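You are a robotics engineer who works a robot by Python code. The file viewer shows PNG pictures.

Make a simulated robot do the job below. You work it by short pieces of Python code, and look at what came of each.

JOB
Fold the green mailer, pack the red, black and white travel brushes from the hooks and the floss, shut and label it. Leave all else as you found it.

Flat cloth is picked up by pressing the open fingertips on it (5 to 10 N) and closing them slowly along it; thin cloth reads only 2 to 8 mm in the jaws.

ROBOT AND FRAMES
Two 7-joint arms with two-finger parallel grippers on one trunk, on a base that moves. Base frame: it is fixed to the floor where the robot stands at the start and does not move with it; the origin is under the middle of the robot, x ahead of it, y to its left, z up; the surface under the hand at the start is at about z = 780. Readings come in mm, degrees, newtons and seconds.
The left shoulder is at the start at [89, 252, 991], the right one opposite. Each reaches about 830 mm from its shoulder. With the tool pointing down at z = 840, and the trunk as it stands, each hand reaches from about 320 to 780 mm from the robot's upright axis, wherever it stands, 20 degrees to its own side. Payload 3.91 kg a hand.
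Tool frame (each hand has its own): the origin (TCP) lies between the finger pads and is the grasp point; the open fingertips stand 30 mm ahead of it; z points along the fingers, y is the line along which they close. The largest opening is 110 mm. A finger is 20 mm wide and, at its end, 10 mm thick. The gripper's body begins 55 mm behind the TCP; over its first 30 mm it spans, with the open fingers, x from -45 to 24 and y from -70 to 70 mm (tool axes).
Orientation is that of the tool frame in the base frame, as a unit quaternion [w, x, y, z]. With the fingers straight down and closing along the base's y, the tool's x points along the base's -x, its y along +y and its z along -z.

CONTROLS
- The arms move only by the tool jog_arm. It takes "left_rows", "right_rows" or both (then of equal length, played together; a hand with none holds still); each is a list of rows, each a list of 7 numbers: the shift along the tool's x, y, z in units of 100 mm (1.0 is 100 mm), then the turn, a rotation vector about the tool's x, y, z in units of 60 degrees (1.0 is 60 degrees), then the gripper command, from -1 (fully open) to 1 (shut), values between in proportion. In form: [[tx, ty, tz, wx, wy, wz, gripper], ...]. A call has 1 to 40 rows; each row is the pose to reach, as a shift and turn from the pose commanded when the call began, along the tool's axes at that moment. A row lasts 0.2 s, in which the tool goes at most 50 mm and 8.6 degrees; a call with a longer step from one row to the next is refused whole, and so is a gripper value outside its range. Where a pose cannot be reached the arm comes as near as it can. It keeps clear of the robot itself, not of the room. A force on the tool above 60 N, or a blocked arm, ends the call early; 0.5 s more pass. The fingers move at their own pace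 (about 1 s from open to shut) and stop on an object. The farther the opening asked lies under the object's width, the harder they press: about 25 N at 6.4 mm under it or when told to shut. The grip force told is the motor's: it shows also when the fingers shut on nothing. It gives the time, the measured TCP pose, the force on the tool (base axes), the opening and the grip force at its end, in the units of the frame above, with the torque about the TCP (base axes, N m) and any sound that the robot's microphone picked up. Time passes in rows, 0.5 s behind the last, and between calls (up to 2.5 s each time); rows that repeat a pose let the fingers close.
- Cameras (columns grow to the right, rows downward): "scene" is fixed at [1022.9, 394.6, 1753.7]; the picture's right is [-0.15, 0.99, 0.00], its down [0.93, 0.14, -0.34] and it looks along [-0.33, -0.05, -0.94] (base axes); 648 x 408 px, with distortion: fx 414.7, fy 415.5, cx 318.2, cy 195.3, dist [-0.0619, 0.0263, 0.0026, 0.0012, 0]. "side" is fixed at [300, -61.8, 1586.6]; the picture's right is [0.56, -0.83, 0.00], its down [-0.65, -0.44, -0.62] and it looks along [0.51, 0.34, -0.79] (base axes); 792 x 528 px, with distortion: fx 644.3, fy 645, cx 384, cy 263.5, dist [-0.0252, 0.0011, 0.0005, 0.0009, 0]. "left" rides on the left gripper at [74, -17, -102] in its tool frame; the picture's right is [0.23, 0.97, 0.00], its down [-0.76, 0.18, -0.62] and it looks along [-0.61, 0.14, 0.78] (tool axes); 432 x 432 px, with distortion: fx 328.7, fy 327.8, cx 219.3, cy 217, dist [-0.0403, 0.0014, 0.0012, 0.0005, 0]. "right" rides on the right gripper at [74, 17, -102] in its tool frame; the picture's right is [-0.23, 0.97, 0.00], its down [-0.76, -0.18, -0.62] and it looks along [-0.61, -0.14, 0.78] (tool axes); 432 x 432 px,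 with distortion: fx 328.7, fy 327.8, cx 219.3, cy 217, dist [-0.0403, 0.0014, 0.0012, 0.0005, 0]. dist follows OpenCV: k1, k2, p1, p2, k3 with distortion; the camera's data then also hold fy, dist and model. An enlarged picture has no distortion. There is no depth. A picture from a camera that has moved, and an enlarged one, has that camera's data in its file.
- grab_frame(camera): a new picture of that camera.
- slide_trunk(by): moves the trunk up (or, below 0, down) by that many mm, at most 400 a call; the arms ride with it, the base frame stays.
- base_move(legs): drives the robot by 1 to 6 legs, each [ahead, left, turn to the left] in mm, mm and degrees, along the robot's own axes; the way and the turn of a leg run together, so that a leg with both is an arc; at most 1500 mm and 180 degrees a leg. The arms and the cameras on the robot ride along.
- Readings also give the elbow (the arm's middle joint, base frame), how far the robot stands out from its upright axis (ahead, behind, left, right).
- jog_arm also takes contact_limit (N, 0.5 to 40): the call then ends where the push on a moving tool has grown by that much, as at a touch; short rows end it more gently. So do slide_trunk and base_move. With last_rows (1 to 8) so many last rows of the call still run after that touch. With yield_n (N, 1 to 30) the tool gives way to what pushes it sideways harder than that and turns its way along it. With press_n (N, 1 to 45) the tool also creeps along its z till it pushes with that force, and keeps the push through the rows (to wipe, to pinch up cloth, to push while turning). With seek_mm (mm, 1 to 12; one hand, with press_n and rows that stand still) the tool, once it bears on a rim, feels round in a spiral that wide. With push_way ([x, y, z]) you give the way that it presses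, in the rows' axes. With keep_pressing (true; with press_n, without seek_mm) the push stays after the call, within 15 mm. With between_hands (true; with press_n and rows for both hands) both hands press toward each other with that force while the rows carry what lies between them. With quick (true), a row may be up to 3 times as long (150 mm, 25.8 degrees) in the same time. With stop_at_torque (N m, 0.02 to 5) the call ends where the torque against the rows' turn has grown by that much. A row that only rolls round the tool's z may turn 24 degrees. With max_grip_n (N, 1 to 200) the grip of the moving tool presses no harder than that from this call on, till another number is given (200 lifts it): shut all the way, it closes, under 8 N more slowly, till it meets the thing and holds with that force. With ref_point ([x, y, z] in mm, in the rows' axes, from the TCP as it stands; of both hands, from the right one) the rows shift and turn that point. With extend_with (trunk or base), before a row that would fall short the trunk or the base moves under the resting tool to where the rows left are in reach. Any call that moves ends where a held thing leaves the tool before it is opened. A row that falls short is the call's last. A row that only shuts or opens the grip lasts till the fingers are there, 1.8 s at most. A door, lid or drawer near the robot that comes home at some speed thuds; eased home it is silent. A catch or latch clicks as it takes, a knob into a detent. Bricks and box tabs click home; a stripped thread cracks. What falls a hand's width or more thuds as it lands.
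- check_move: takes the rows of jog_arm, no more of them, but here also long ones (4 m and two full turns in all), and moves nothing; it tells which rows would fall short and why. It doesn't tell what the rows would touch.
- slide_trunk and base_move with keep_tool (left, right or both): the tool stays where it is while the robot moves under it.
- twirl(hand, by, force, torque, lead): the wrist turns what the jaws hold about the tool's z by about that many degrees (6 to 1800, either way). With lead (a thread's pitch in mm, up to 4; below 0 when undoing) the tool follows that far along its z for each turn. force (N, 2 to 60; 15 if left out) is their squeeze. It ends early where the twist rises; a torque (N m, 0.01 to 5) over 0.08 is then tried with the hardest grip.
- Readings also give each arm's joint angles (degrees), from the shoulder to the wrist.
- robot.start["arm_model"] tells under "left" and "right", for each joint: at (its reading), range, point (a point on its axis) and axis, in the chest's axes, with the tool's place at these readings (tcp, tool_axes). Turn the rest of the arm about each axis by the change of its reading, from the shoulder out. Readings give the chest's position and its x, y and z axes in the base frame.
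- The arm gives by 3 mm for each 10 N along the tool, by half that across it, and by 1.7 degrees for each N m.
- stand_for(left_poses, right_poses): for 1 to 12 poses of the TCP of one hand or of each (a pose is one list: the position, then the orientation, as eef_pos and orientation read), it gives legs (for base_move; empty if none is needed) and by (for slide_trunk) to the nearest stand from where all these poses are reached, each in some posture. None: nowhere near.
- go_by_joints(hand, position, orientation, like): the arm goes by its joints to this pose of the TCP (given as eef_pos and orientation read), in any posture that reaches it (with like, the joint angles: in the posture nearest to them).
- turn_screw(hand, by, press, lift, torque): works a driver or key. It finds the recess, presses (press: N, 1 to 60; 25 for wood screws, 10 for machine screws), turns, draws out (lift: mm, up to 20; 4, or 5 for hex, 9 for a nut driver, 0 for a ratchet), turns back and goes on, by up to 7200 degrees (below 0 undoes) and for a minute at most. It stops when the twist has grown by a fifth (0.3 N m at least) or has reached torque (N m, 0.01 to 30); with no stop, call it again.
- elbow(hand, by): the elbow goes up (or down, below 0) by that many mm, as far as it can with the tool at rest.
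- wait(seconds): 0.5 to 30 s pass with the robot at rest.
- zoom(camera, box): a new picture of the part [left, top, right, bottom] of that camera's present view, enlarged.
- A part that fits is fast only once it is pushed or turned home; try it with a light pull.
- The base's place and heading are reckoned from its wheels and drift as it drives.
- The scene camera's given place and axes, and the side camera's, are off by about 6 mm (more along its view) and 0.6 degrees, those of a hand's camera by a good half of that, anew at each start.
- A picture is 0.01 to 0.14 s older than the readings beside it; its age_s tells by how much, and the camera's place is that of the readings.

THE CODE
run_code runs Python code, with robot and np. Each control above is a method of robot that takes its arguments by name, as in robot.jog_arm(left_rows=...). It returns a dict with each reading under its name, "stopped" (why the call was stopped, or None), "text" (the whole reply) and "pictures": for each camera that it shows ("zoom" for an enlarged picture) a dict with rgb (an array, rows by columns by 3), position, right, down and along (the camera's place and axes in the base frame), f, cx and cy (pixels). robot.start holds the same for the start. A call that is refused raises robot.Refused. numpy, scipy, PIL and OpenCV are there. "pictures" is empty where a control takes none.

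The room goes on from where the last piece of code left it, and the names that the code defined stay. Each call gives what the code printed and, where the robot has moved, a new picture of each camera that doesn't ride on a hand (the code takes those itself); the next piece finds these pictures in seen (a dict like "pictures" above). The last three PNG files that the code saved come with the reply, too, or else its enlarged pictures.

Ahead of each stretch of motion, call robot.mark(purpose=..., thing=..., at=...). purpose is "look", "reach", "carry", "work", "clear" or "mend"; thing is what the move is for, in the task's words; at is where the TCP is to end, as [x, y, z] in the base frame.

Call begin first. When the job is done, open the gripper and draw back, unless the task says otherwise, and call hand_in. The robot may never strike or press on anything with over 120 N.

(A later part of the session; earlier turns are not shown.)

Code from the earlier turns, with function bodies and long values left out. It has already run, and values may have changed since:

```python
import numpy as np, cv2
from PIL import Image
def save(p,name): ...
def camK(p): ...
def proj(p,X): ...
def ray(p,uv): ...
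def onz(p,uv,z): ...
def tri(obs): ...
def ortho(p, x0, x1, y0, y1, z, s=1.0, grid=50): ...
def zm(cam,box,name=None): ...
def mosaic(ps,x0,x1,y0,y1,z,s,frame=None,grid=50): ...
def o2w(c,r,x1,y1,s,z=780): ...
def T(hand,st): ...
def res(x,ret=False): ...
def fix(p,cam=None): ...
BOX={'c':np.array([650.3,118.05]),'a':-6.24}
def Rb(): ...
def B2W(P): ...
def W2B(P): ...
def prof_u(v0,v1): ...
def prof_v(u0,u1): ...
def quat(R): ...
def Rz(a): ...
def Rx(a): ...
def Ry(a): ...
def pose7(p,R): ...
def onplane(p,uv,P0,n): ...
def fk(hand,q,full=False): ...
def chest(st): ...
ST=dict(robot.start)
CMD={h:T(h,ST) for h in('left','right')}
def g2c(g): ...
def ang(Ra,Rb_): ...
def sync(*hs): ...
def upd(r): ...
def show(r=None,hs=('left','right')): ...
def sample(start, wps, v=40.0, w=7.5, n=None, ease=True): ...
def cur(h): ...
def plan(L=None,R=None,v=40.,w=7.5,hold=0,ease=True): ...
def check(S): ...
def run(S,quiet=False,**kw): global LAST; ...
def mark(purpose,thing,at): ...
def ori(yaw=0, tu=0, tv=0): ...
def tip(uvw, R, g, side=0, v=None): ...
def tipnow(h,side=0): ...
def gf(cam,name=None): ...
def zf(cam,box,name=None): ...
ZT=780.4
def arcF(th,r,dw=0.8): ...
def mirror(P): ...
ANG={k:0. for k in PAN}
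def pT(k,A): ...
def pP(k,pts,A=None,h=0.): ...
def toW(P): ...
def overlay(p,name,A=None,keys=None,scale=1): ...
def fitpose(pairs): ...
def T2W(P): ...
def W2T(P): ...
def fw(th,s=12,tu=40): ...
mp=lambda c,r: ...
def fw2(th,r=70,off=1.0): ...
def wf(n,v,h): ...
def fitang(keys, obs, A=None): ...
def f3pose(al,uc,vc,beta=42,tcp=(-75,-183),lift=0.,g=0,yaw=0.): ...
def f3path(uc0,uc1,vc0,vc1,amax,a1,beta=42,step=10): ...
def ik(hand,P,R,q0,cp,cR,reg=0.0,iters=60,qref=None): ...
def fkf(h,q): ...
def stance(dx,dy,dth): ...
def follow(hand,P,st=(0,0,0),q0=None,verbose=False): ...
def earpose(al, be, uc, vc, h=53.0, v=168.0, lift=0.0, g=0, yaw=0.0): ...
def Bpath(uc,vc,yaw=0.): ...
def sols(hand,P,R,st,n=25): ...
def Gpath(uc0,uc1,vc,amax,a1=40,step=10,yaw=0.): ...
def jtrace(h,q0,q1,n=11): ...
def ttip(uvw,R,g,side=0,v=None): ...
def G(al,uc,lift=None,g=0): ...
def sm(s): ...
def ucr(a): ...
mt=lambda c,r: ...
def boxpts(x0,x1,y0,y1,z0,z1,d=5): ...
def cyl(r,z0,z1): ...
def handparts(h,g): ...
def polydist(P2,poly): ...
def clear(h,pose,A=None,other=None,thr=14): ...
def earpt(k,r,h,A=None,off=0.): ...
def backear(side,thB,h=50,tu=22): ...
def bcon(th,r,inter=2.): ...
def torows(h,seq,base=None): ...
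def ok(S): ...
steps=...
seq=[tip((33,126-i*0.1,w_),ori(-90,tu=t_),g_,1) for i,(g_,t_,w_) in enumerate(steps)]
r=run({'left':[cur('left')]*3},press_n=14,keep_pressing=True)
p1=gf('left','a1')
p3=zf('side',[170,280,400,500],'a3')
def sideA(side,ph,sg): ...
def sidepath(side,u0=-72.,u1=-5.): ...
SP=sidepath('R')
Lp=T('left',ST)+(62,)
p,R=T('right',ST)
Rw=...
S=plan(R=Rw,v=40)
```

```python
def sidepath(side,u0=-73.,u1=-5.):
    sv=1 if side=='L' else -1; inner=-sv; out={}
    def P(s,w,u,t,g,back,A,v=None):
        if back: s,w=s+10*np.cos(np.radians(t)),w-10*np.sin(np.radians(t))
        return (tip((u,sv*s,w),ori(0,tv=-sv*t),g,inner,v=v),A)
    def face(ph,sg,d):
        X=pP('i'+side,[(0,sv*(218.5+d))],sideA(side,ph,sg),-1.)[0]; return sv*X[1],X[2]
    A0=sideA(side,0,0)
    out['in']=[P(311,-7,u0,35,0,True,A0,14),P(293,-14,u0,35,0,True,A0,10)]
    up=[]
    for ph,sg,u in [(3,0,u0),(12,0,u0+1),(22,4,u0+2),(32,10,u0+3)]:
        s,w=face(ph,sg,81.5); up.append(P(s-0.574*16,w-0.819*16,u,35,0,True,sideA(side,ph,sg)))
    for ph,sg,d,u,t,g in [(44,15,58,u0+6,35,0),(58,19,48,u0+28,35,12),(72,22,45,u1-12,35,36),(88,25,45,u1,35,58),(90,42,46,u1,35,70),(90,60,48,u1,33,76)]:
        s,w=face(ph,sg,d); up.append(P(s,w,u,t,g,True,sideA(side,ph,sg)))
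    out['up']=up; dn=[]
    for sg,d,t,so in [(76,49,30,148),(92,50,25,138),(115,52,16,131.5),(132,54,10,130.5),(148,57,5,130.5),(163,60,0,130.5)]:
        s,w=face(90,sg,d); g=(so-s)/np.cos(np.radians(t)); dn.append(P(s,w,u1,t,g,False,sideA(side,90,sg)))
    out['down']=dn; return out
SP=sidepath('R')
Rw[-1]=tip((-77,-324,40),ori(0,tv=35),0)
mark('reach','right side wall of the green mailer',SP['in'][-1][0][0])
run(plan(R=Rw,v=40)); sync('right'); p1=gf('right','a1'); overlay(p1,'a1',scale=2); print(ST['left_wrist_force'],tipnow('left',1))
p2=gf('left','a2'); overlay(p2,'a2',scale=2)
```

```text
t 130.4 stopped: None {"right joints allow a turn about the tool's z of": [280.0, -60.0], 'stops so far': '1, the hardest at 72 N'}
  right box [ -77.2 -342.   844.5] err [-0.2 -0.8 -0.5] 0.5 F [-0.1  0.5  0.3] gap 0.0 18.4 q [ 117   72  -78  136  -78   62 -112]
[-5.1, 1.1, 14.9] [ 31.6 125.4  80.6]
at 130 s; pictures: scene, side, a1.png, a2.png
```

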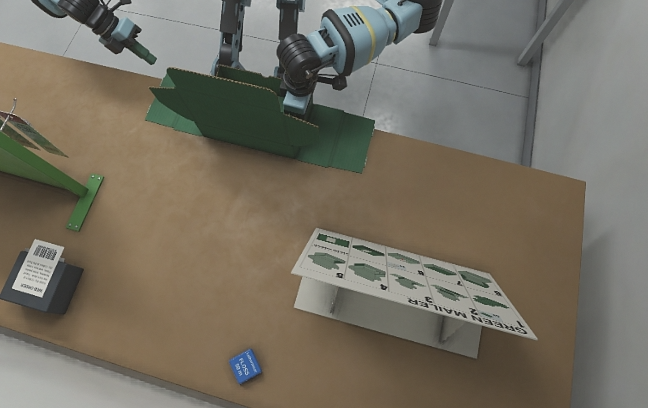

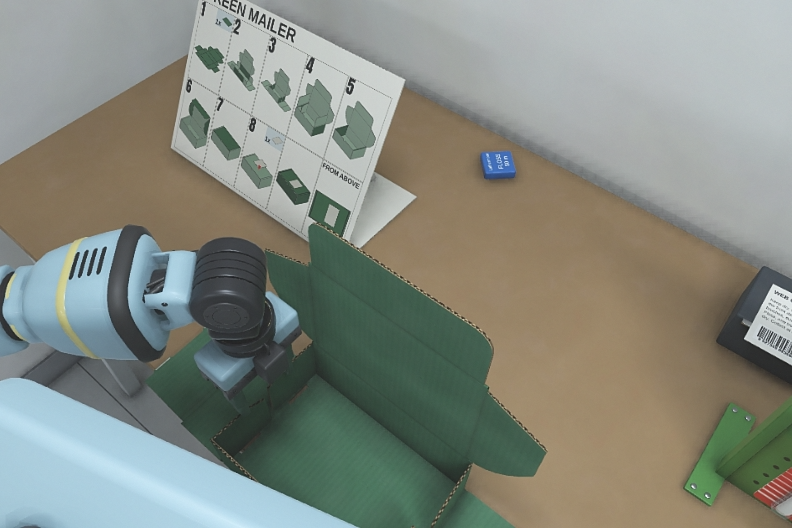

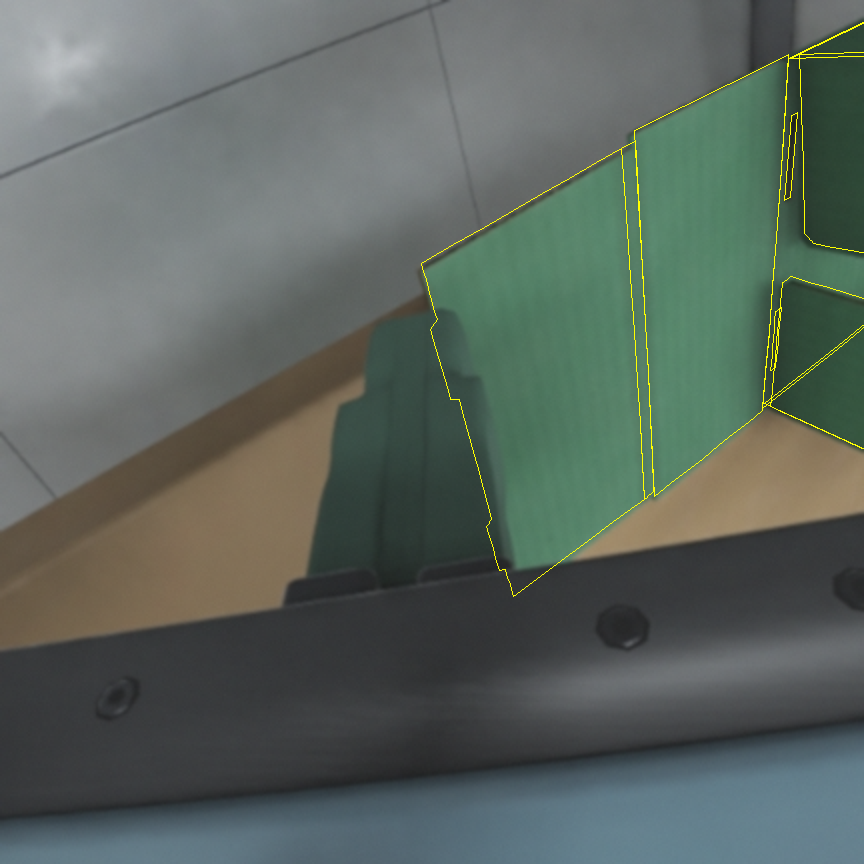

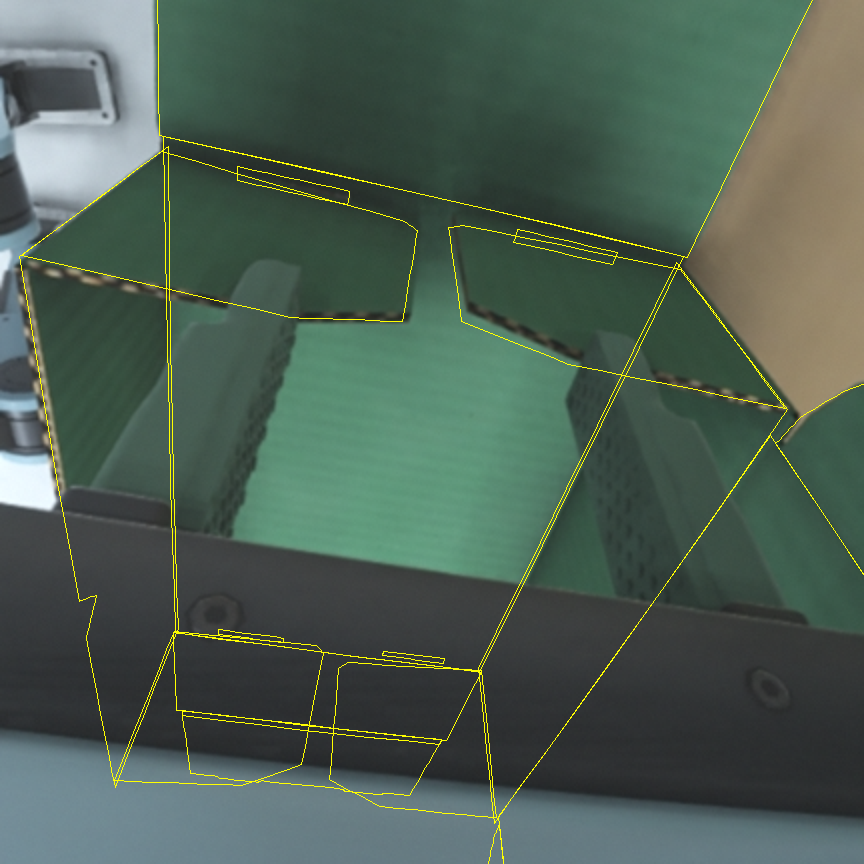

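```python
run(plan(R=[x[0] for x in SP['in']]),quiet=True)
print(tipnow('right',1),ST['right_wrist_force'])
mark('work','right side wall of the green mailer',SP['up'][-1][0][0])
r=run(plan(R=[x[0] for x in SP['up']],v=17)); print(r['right_torque'],ST['left_wrist_force'])
A=sideA('R',90,60)
p1=gf('right','a1'); overlay(p1,'a1',A,scale=2)
p2=zf('scene',[130,30,290,170],'a2'); overlay(p2,'a2',A); p3=zf('side',[380,400,560,528],'a3'); overlay(p3,'a3',A)
```

```text
[ -72.9 -302.1  -20.5] [-0.6, 0.5, -0.5]
t 136.7 stopped: None {"right joints allow a turn about the tool's z of": [300.0, -70.0], 'stops so far': '1, the hardest at 72 N'}
  right box [  -4.9 -141.4  896.9] err [ 0.1 -0.6  2.5] 0.5 F [ 0.7 -4.   0.5] gap 76.4 0.0 q [127  30 -81 109 -83  66 -95]
[0.09, 0.01, -0.02] [-1.0, -0.3, 14.4]
at 137 s; pictures: scene, side, a1.png, a2.png, a3.png
```

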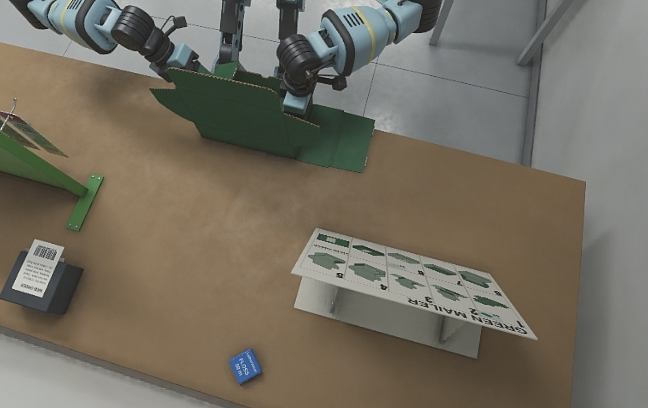

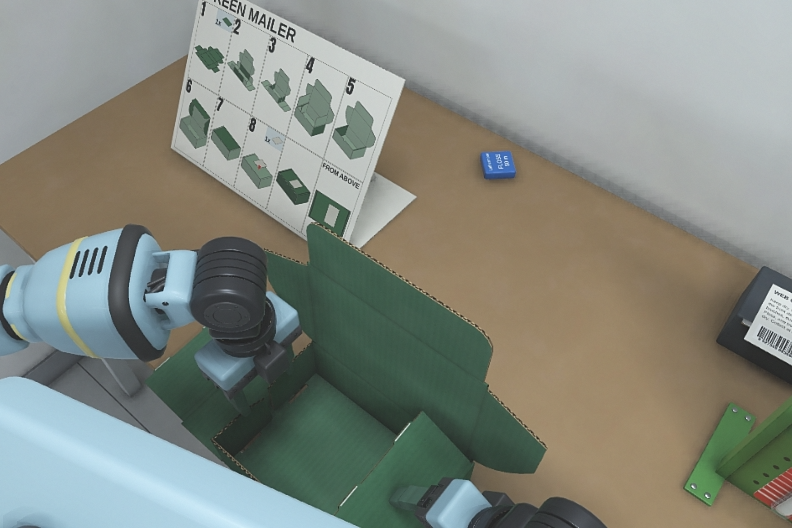

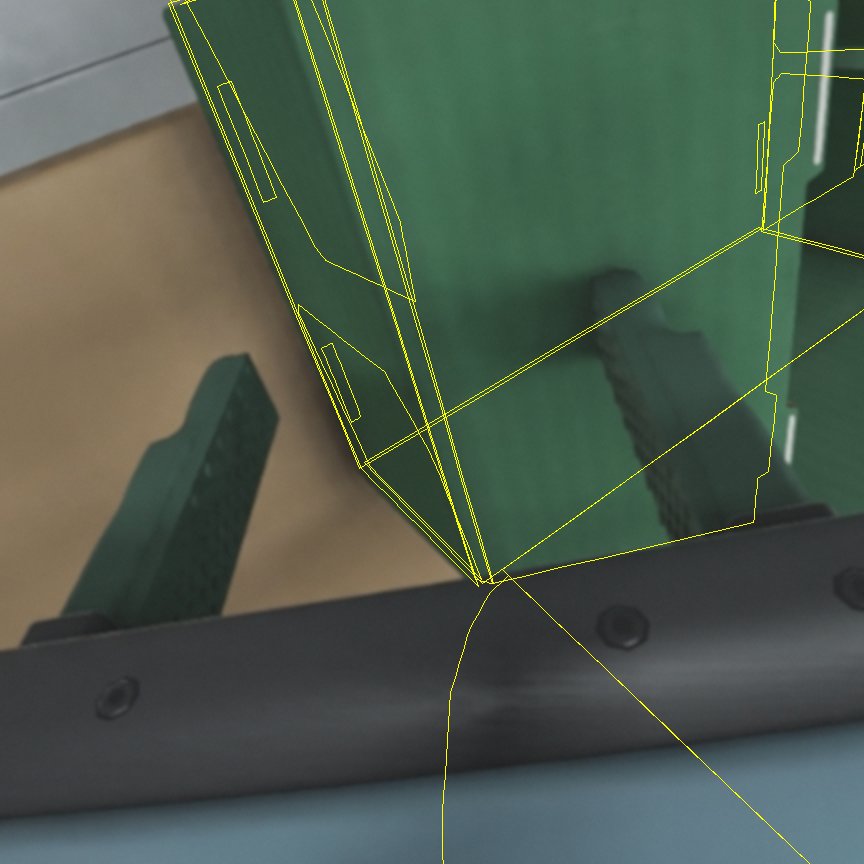

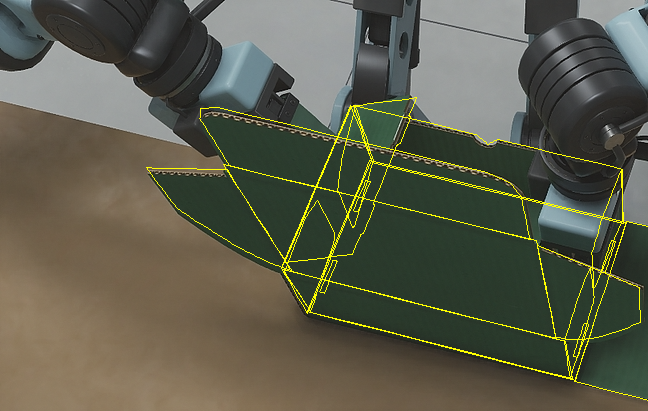

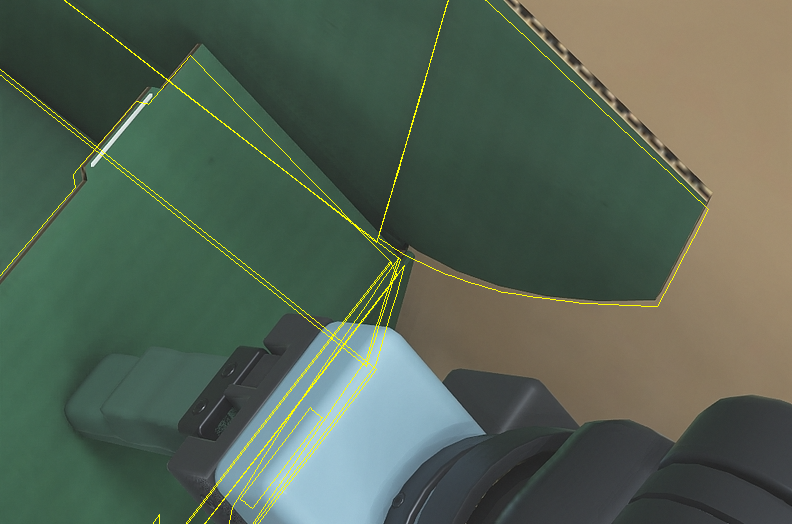

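```python
mark('work','right inner wall of the green mailer',SP['down'][-1][0][0])
r=run(plan(R=[x[0] for x in SP['down']],v=9,hold=1)); print(r['right_torque'],ST['left_wrist_force'],tipnow('right',1),tipnow('right',-1))
A=sideA('R',90,163)
p1=gf('right','a1'); overlay(p1,'a2',A,scale=2)
p3=zf('side',[330,400,510,528],'a3')
```

```text
t 138.8 stopped: None {"right joints allow a turn about the tool's z of": [270.0, -80.0], 'stops so far': '1, the hardest at 72 N'}
  right box [  -6.  -114.9  841.7] err [-1.   2.1  2.9] 0.6 F [0.4 5.3 4.9] gap 27.0 2.5 q [134   9 -94  92 -82  87 -92]
[0.17, -0.04, -0.02] [-0.7, -1.3, 13.4] [  -6.1 -101.1   31.4] [  -6.  -128.1   31.2]
at 139 s; pictures: scene, side, a1.png, a2.png, a3.png
```

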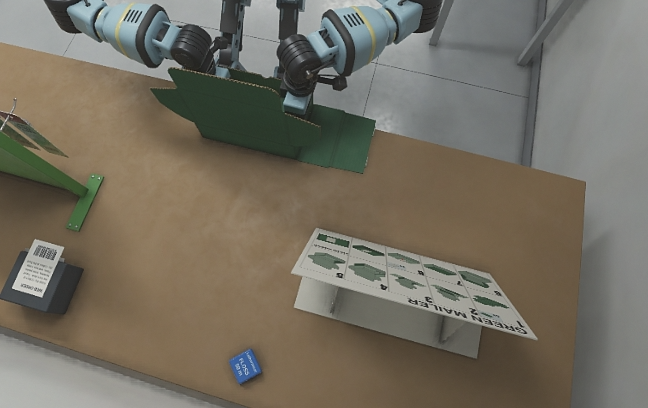

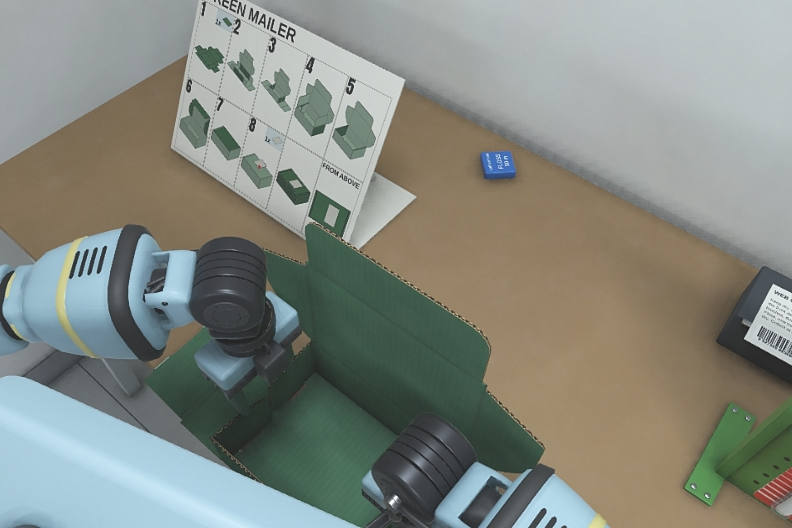

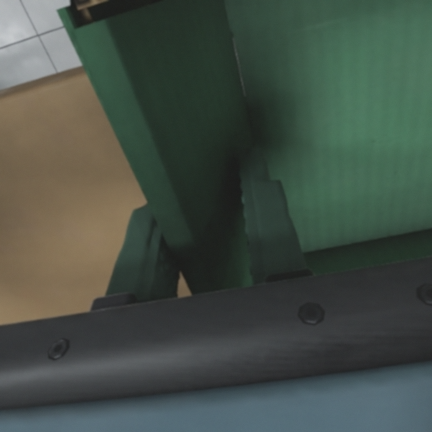

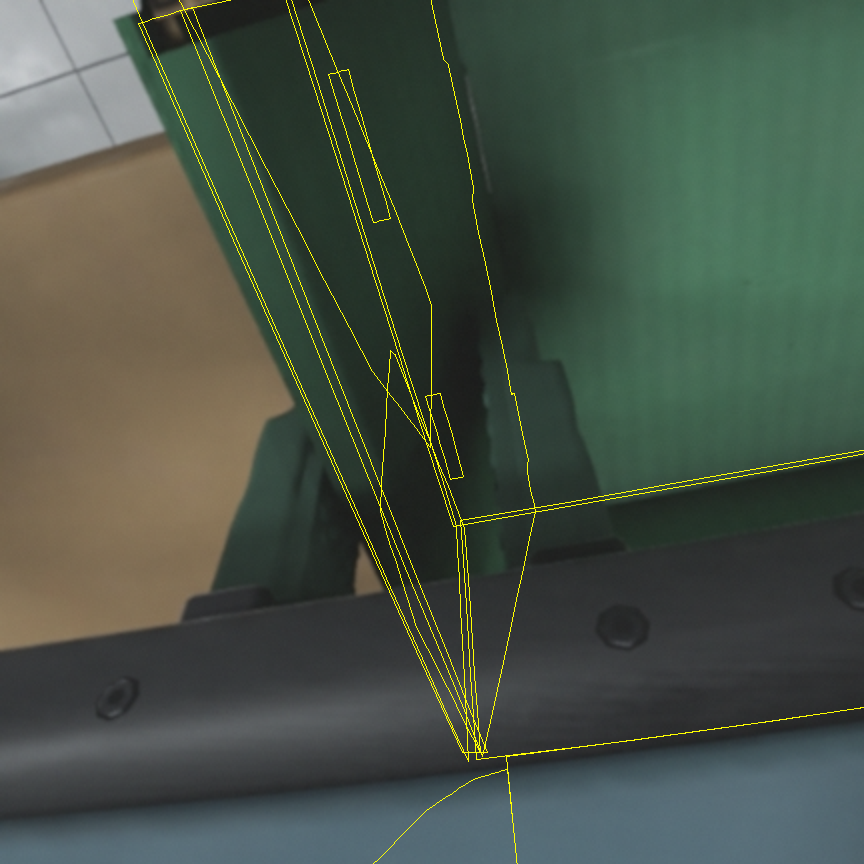

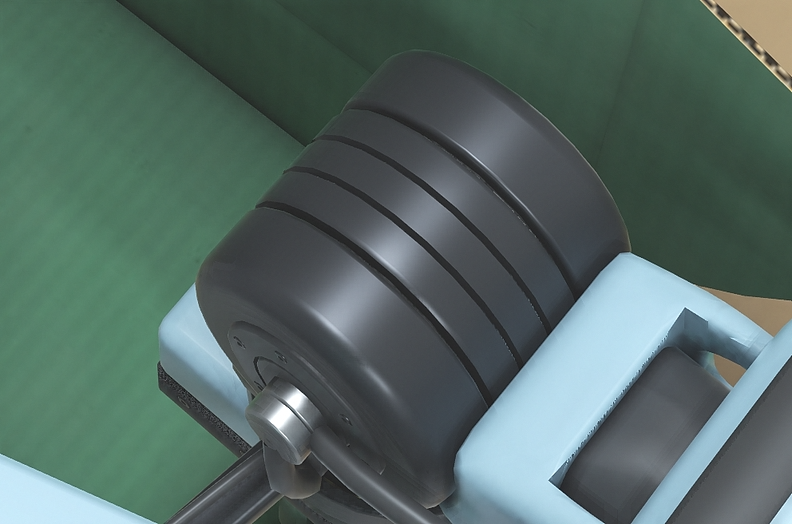

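```python
RV0=ori(0)
seq=[tip((-5,-(131-g/2) if g>8.5 else -126.3,w),RV0,g) for g,w in [(23,26),(19,24),(15,22),(11,21),(7,20),(3,20),(0,20),(0,20)]]
mark('work','right inner wall of the green mailer',seq[-1][0])
r=run({'right':seq}); print(r['text'])
p1=gf('right','a1')
```

```text
t 140.5 stopped: None {"right joints allow a turn about the tool's z of": [290.0, -80.0], 'stops so far': '1, the hardest at 72 N'}
  right box [  -6.2 -120.4  842.5] err [-1.2  5.9 12.1] 1.7 F [-0.6 11.4 21.2] gap 23.3 23.3 q [134  11 -93  94 -82  86 -92]
time: 140.5
left_eef_pos: [521.8, 267.6, 890.3]
left_orientation: [0.004, 0.746, 0.666, 0.0]
left_wrist_force: [0.3, -1.5, 13.3]
left_mean force: [0.07, -1.37, 13.63]
left_still pressing with: 14
left_torque: [-0.04, -0.08, 0.02]
left_finger_gap: 63.0
left_finger_force: 0.0
left_joint angles: [140.5, 51.2, -94.5, 103.8, 100.5, -94.1, -43.8]
left_elbow: [314.6, 492.8, 1047.8]
right_eef_pos: [487.7, 23.0, 842.5]
right_orientation: [0.002, 0.053, 0.998, 0.014]
right_wrist_force: [0.7, 11.4, 21.2]
right_mean force: [1.75, 11.55, 21.44]
right_torque: [0.59, -0.04, 0.03]
right_finger_gap: 23.3
right_finger_force: 23.3
right_joint angles: [134.1, 10.6, -93.3, 93.5, -82.3, 86.0, -91.5]
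right_elbow: [418.6, -284.9, 1038.3]
right joints allow a turn about the tool's z of: [290.0, -80.0]
trunk travel left (down, up): [-253.0, 262.0]
robot x, y, heading: [-1.4, 2.3, -0.0]
stands out: [580.0, 322.0, 562.0, 339.0]
chest position: [72.3, -0.5, 1006.4]
chest axes: [[0.8096, -0.0002, -0.587], [0.0, 1.0, -0.0004], [0.587, 0.0003, 0.8096]]
stops so far: 1, the hardest at 72 N
at 141 s; pictures: scene, side, a1.png
```

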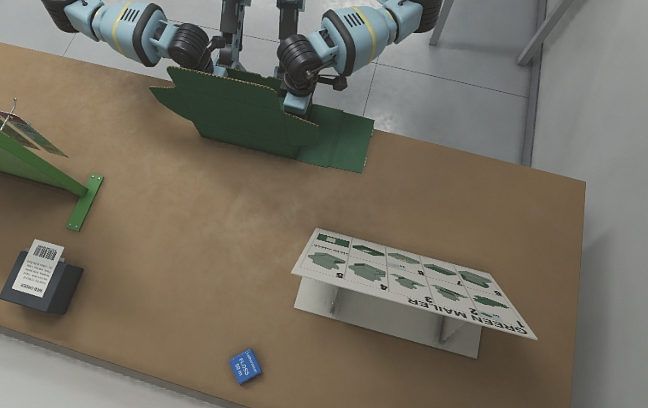

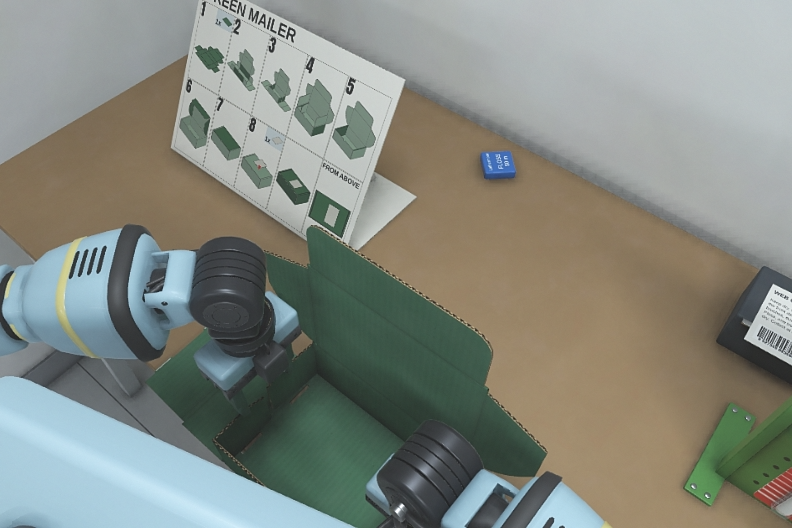

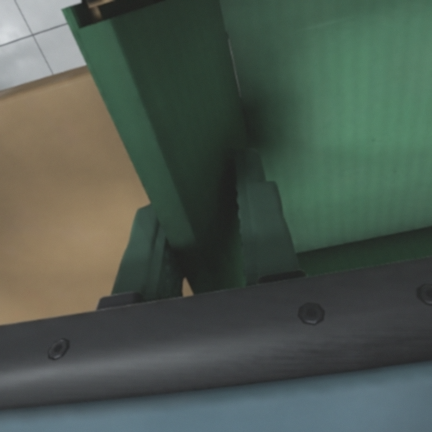

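```python
z0=zf('right',[150,0,330,180],'a2')
seq=[tip((-5,v_,w),RV0,0) for v_,w in [(-125,25),(-124,30),(-124,33),(-124.5,35),(-125,36),(-125,36),(-125,36)]]
mark('work','right inner wall of the green mailer',seq[-1][0])
r=run({'right':seq}); print(r['right_torque'],r.get('right_mean force'),[ (k,v) for k,v in r.items() if 'sound' in k or 'heard' in k])
p1=gf('right','a1')
```

```text
t 142.0 stopped: None {"right joints allow a turn about the tool's z of": [280.0, -80.0], 'stops so far': '1, the hardest at 72 N'}
  right box [  -5.7 -122.3  847.4] err [-0.7  2.7  1. ] 0.9 F [ 0.5  6.  -0.7] gap 22.0 20.6 q [135  10 -93  93 -82  87 -92]
[0.42, -0.19, 0.06] [1.07, 5.73, 0.07] []
at 142 s; pictures: scene, side, a2.png, a1.png
```

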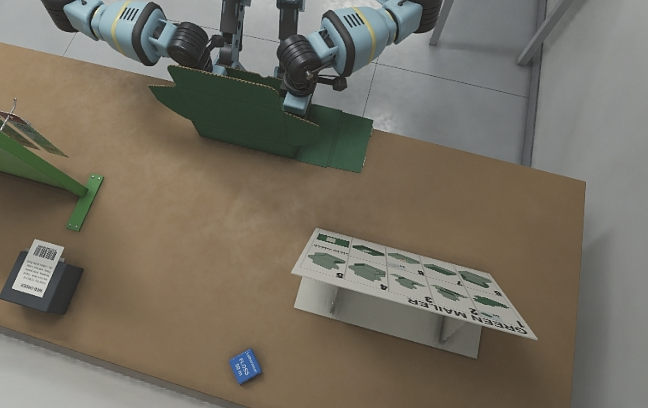

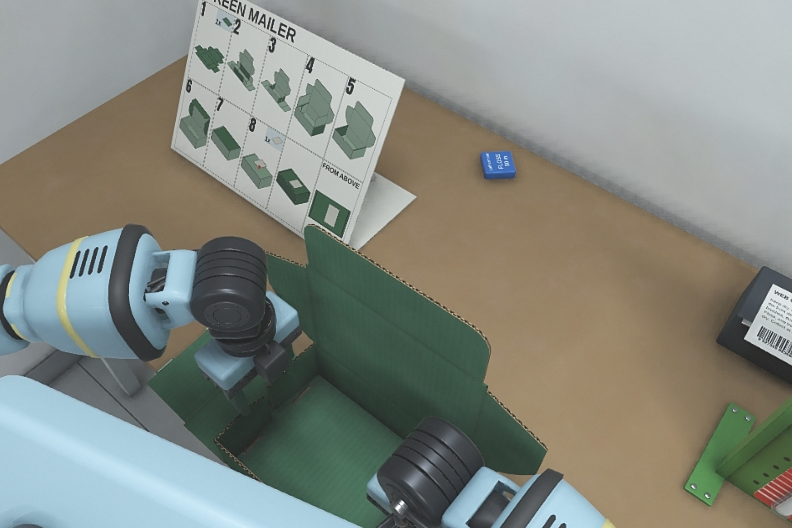

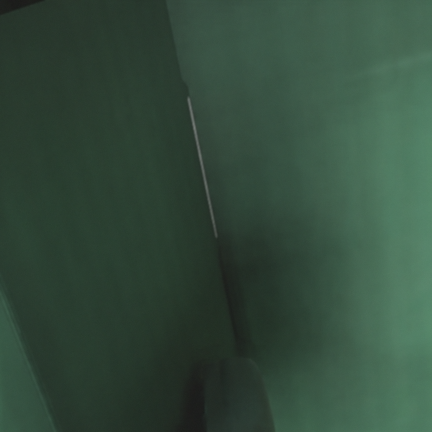

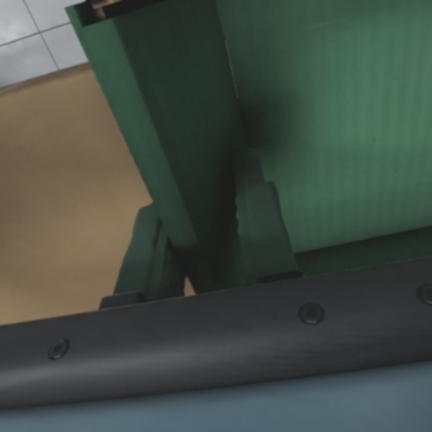

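```python
p2=zf('scene',[180,90,390,200],'a2'); overlay(p2,'a2',sideA('R',90,166))
pl=gf('left','a1'); overlay(pl,'a1',sideA('R',90,166),scale=2)
pr=gf('right','a3'); overlay(pr,'a3',sideA('R',90,166),scale=2)
print(ST['left_wrist_force'],tipnow('left',1),tipnow('left',-1))
```

```text
[-0.2, -0.9, 12.8] [ 32.2 126.3  79.8] [-30.8 126.4  79.6]
at 142 s; pictures: a2.png, a1.png, a3.png
```

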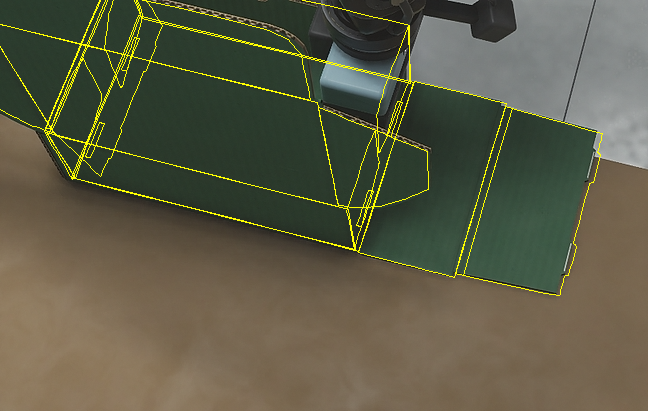

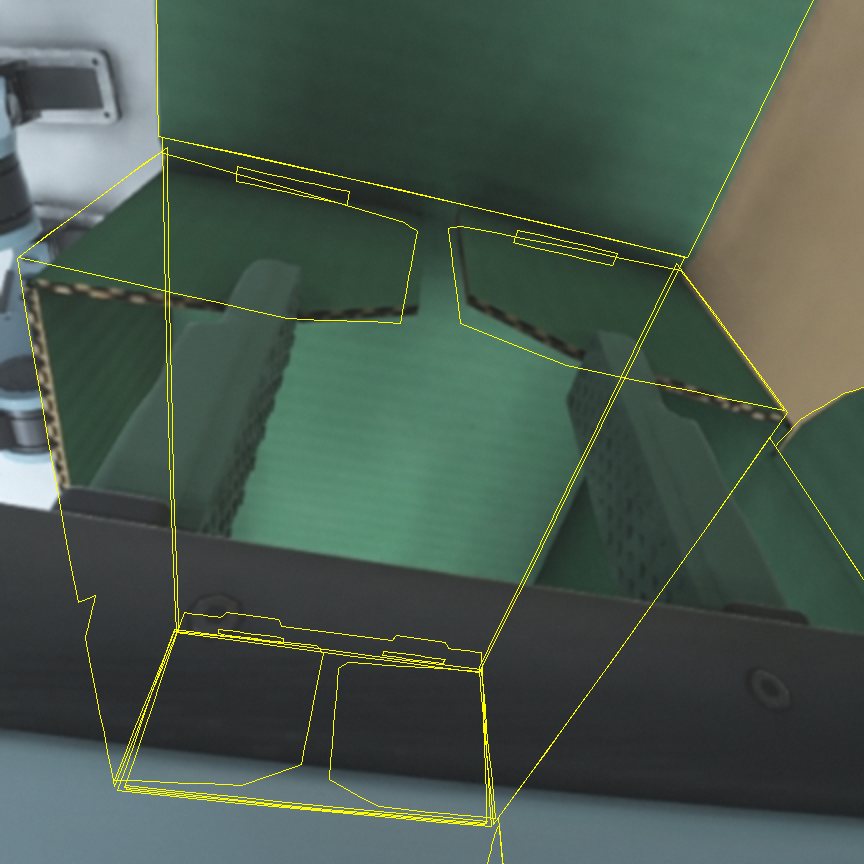

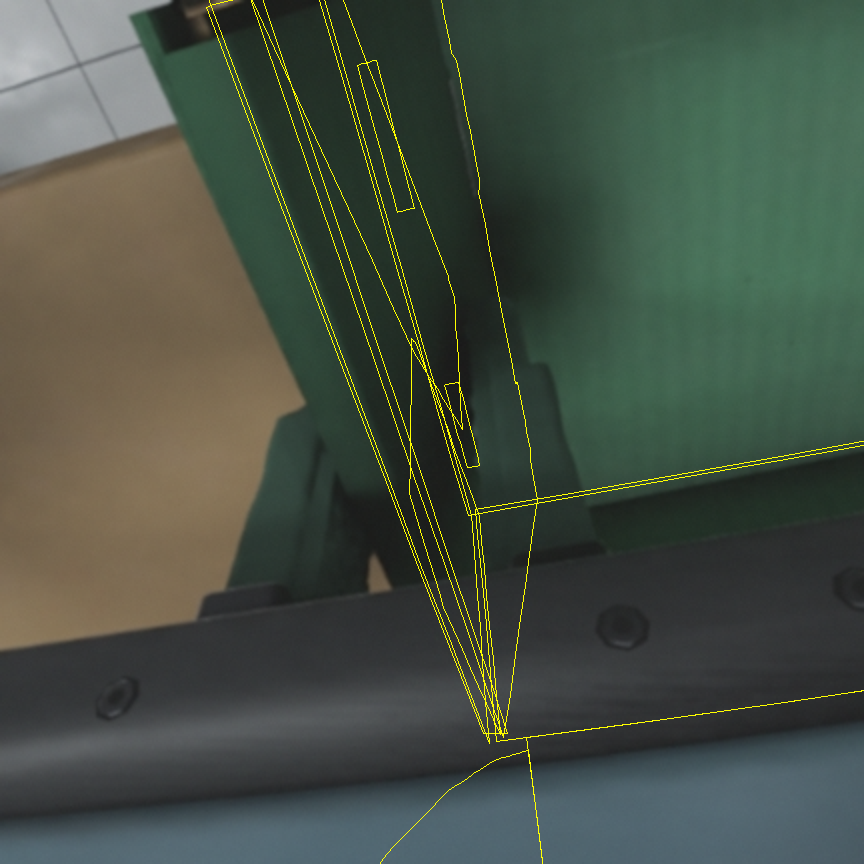

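```python
BOX['c']=B2W([1,-3.5,0])[:2]
def sq(side,g,w,t=0.,so=131.,u=-5.,gc=None):
    sv=1 if side=='L' else -1; R=ori(0,tv=-sv*t); p=tip((u,sv*so,w),R,g,sv); return (p[0],R,g if gc is None else gc)
seq=[sq('R',*x) for x in [(28,34,0,130.5),(35,31,0,131),(38,24,0,131),(38,16,0,131),(38,10,0,131),(37,8,0,131)]]
mark('work','right inner wall of the green mailer',seq[-1][0])
r=run({'right':seq}); print(tipnow('right',1),tipnow('right',-1))
seq=[sq('R',g,w,t,so,gc=gc) for g,w,t,so,gc in [(32,8,0,130.5,32),(27,8,0.5,130.5,26),(22,8,1.5,130.5,18),(17,8,2.5,130.5,10),(13,8,3,130.5,2),(10,8,3,130.5,0),(9,8,2,130.5,0),(9,8,1,130.5,0)]]
r=run({'right':seq}); print(r['text'])
p1=gf('right','a1')
```

```text
t 143.7 stopped: None {"right joints allow a turn about the tool's z of": [290.0, -80.0], 'stops so far': '1, the hardest at 72 N'}
  right box [  -6.1 -113.3  819.4] err [-1.1 -0.8  1. ] 0.2 F [-0.6 -2.3  2.8] gap 36.0 2.1 q [132   9 -95  91 -84  86 -91]
[ -6.2 -95.3   9. ] [  -6.1 -131.3    9. ]
t 145.6 stopped: None {"right joints allow a turn about the tool's z of": [290.0, -80.0], 'stops so far': '1, the hardest at 72 N'}
  right box [  -5.2 -125.   821.3] err [-0.2  1.5  2.8] 0.7 F [1.  1.8 1.6] gap 10.4 15.8 q [132  12 -94  94 -84  85 -92]
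time: 145.6
left_eef_pos: [522.0, 266.4, 889.0]
left_orientation: [0.003, 0.746, 0.666, 0.0]
left_wrist_force: [0.6, 0.9, 13.0]
left_still pressing with: 14
left_torque: [0.0, -0.03, -0.01]
left_finger_gap: 62.9
left_finger_force: 0.1
left_joint angles: [140.5, 51.2, -94.5, 103.8, 100.5, -94.2, -43.8]
left_elbow: [314.6, 492.8, 1047.8]
right_eef_pos: [488.8, 14.7, 821.3]
right_orientation: [-0.001, 0.051, 0.999, 0.008]
right_wrist_force: [1.2, 1.7, 1.6]
right_torque: [-0.03, -0.14, 0.06]
right_finger_gap: 10.4
right_finger_force: 15.8
right_joint angles: [132.1, 11.5, -94.5, 94.4, -84.2, 85.3, -91.6]
right_elbow: [419.6, -290.4, 1026.5]
right joints allow a turn about the tool's z of: [290.0, -80.0]
trunk travel left (down, up): [-253.0, 262.0]
robot x, y, heading: [-1.4, 2.3, -0.0]
stands out: [581.0, 322.0, 562.0, 346.0]
chest position: [72.3, 0.5, 1006.4]
chest axes: [[0.809, 0.0, -0.5877], [0.0, 1.0, 0.0001], [0.5877, 0.0, 0.809]]
stops so far: 1, the hardest at 72 N
at 146 s; pictures: scene, side, a1.png
```

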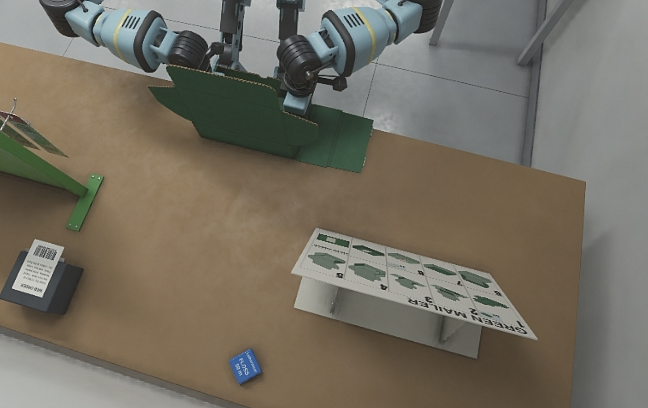

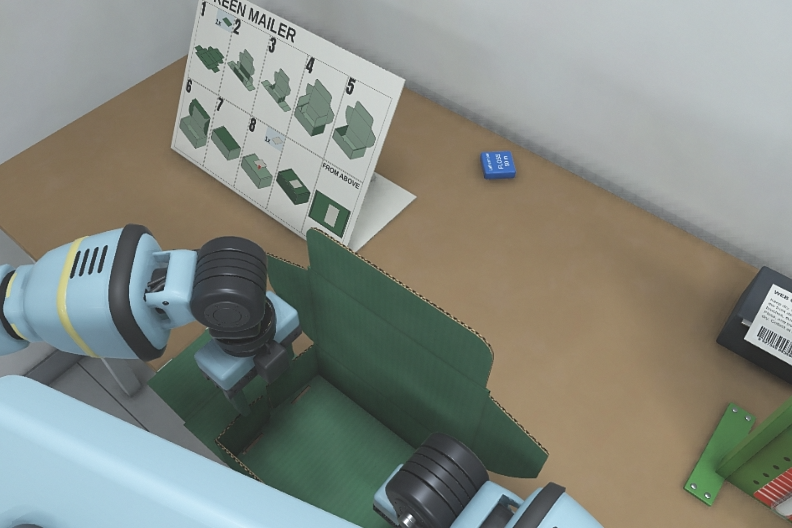

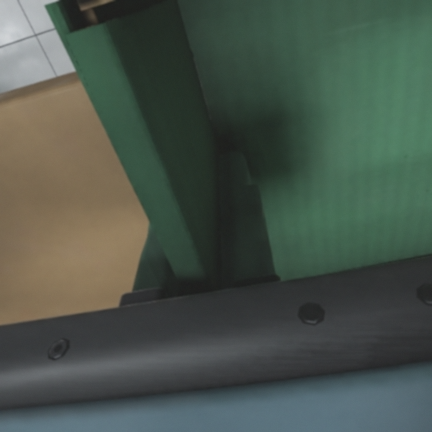

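```python
z0=zf('right',[130,0,290,160],'a2')
seq=[sq('R',9,w,0,130.5,gc=0) for w in (8,8,6,4,2,0,-1,-1)]
mark('work','right inner wall of the green mailer',seq[-1][0])
r=run({'right':seq}); print(r['text']); print(tipnow('right',1))
p1=gf('right','a1')
```

```text
t 147.3 stopped: None {"right joints allow a turn about the tool's z of": [290.0, -80.0], 'stops so far': '1, the hardest at 72 N'}
  right box [  -5.1 -125.4  820.9] err [-0.1  0.6 11.5] 0.6 F [ 0.4 -1.5 19.9] gap 8.9 23.0 q [132  11 -95  94 -84  86 -92]
time: 147.3
left_eef_pos: [521.9, 266.3, 888.8]
left_orientation: [0.002, 0.747, 0.665, 0.0]
left_wrist_force: [0.4, 2.1, 13.8]
left_still pressing with: 14
left_torque: [0.03, -0.06, 0.0]
left_finger_gap: 62.6
left_finger_force: 0.1
left_joint angles: [140.4, 51.1, -94.5, 103.7, 100.3, -94.2, -43.9]
left_elbow: [315.7, 493.0, 1049.1]
right_eef_pos: [488.8, 14.3, 820.9]
right_orientation: [-0.001, 0.052, 0.999, 0.001]
right_wrist_force: [0.2, -1.5, 19.9]
right_torque: [-0.16, 0.02, 0.1]
right_finger_gap: 8.9
right_finger_force: 23.0
right_joint angles: [132.1, 10.9, -94.7, 93.6, -84.1, 86.1, -91.9]
right_elbow: [418.2, -287.0, 1026.8]
right joints allow a turn about the tool's z of: [290.0, -80.0]
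trunk travel left (down, up): [-253.0, 262.0]
robot x, y, heading: [-1.4, 2.3, -0.0]
stands out: [581.0, 322.0, 561.0, 343.0]
chest position: [70.4, -0.6, 1006.5]
chest axes: [[0.8097, 0.0002, -0.5869], [0.0, 1.0, 0.0004], [0.5869, -0.0003, 0.8097]]
stops so far: 1, the hardest at 72 N
[  -5.2 -120.9   10.5]
at 147 s; pictures: scene, side, a2.png, a1.png
```

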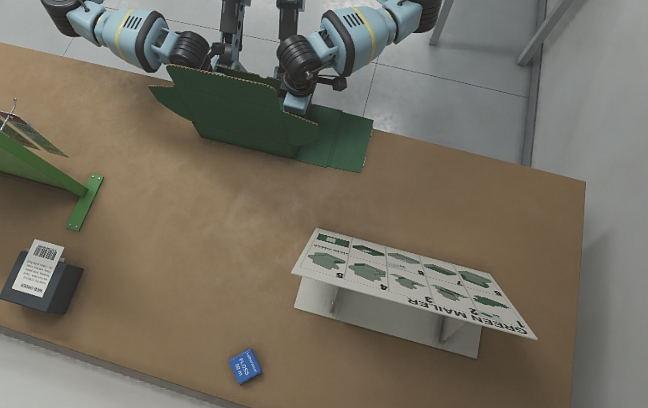

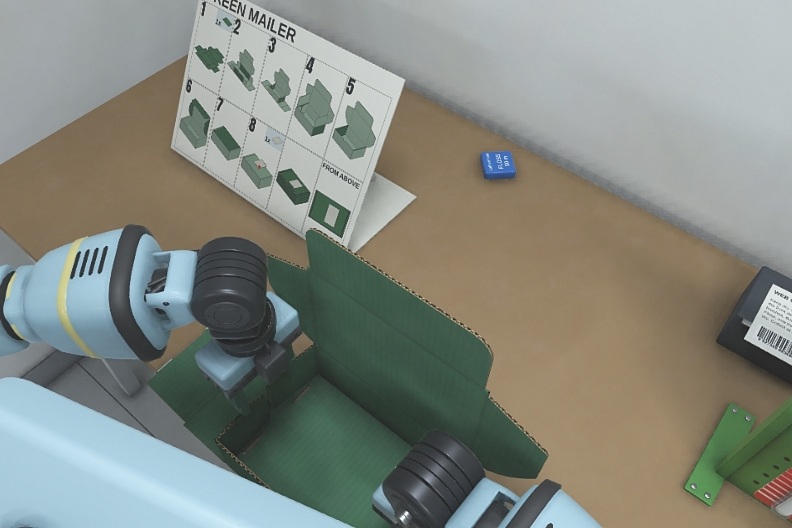

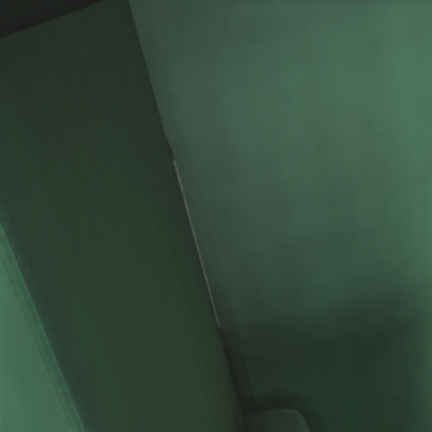

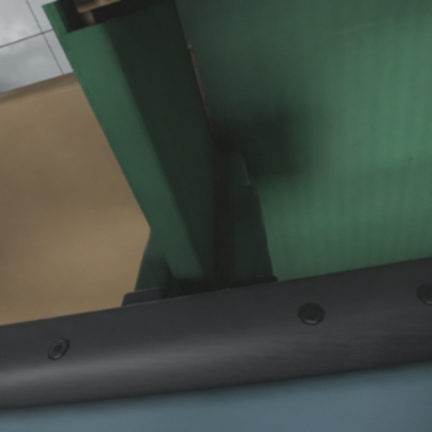

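```python
def enh(p,name,gain=2.5):
    a=p['rgb'].astype(float); Image.fromarray(np.clip(a*gain,0,255).astype(np.uint8)).resize((864,864) if a.shape[0]==a.shape[1] else (a.shape[1],a.shape[0]),Image.BICUBIC).save(name+'.png')
z0=zf('right',[160,35,240,115],'a2'); enh(z0,'a2',2.6)
z1=zf('right',[30,0,150,120],'a1'); enh(z1,'a1',2.0)
```

```text
at 147 s; pictures: a2.png, a1.png
```

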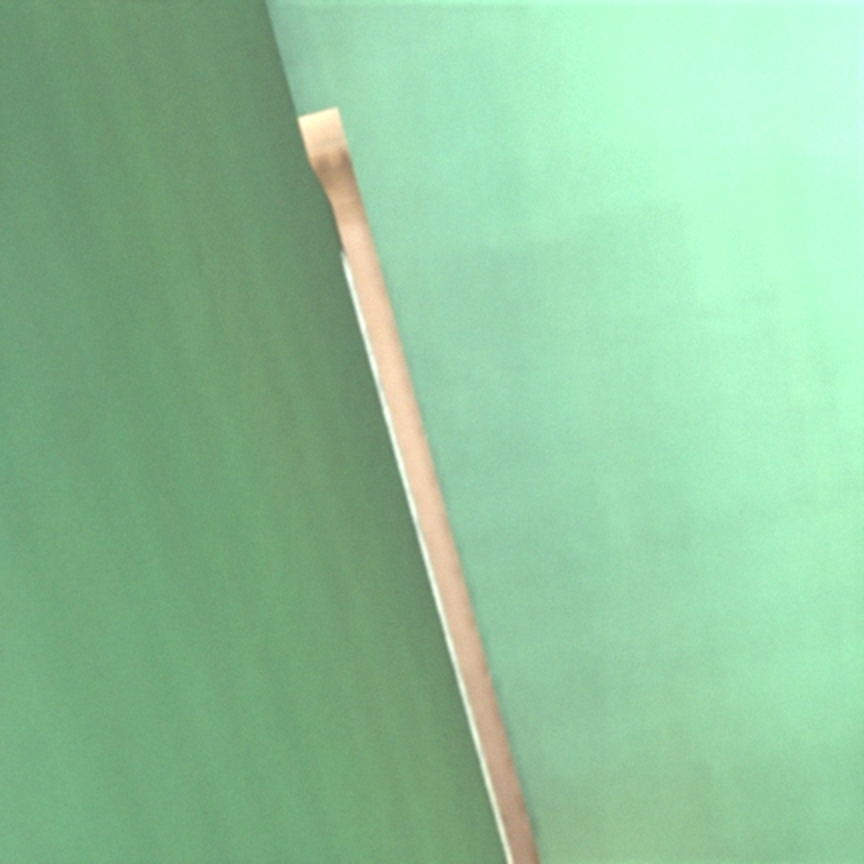

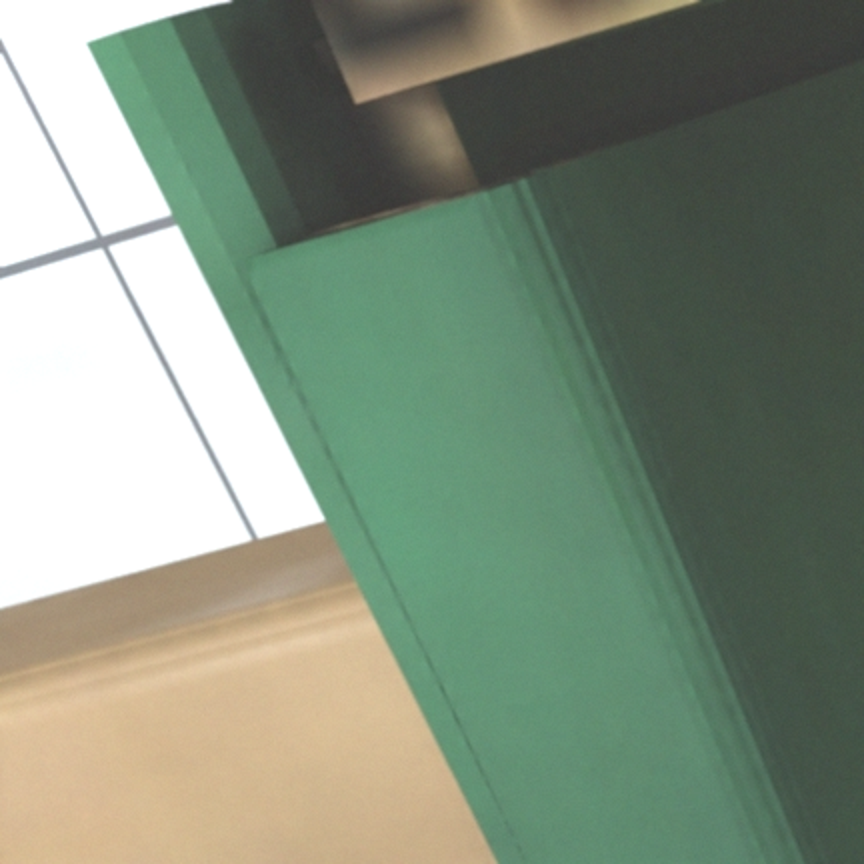

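```python
mark('work','right inner wall of the green mailer',T('right',ST)[0]-[0,0,6])
r=run({'right':[cur('right')]*6},press_n=40); print(r['text']); print(tipnow('right',1))
z0=zf('right',[150,35,250,135],'a2'); enh(z0,'a2',2.2)
```

```text
t 148.7 stopped: None {"right joints allow a turn about the tool's z of": [260.0, -80.0], 'heard': 'click, click', 'stops so far': '1, the hardest at 72 N'}
  right box [  -4.6 -125.8  812.9] err [0.4 0.2 3.5] 0.7 F [-0.4 -4.3 38.8] gap 9.6 23.4 q [131  11 -95  94 -85  85 -92]
time: 148.7
left_eef_pos: [521.8, 266.2, 888.8]
left_orientation: [0.001, 0.747, 0.665, 0.001]
left_wrist_force: [3.4, 1.2, 13.2]
left_mean force: [1.91, 1.36, 13.32]
left_still pressing with: 14
left_torque: [0.04, -0.01, 0.0]
left_finger_gap: 62.6
left_finger_force: 0.0
left_joint angles: [140.3, 51.1, -94.6, 103.5, 100.3, -94.1, -44.0]
left_elbow: [312.9, 489.9, 1049.5]
right_eef_pos: [489.3, 13.8, 812.9]
right_orientation: [0.0, 0.051, 0.999, 0.003]
right_wrist_force: [-0.9, -4.2, 38.8]
right_mean force: [-0.33, -2.51, 31.59]
right_torque: [-0.09, 0.12, 0.15]
right_finger_gap: 9.6
right_finger_force: 23.4
right_joint angles: [131.3, 11.0, -95.0, 93.6, -84.9, 85.4, -91.9]
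right_elbow: [422.2, -285.7, 1021.8]
right joints allow a turn about the tool's z of: [260.0, -80.0]
trunk travel left (down, up): [-253.0, 262.0]
robot x, y, heading: [-1.4, 2.3, -0.0]
stands out: [580.0, 323.0, 561.0, 344.0]
chest position: [70.2, -0.8, 1006.9]
chest axes: [[0.8102, 0.0003, -0.5861], [0.0001, 1.0, 0.0006], [0.5861, -0.0006, 0.8102]]
heard: click, click
stops so far: 1, the hardest at 72 N
[  -4.7 -120.9    2.5]
at 149 s; pictures: scene, side, a2.png
```

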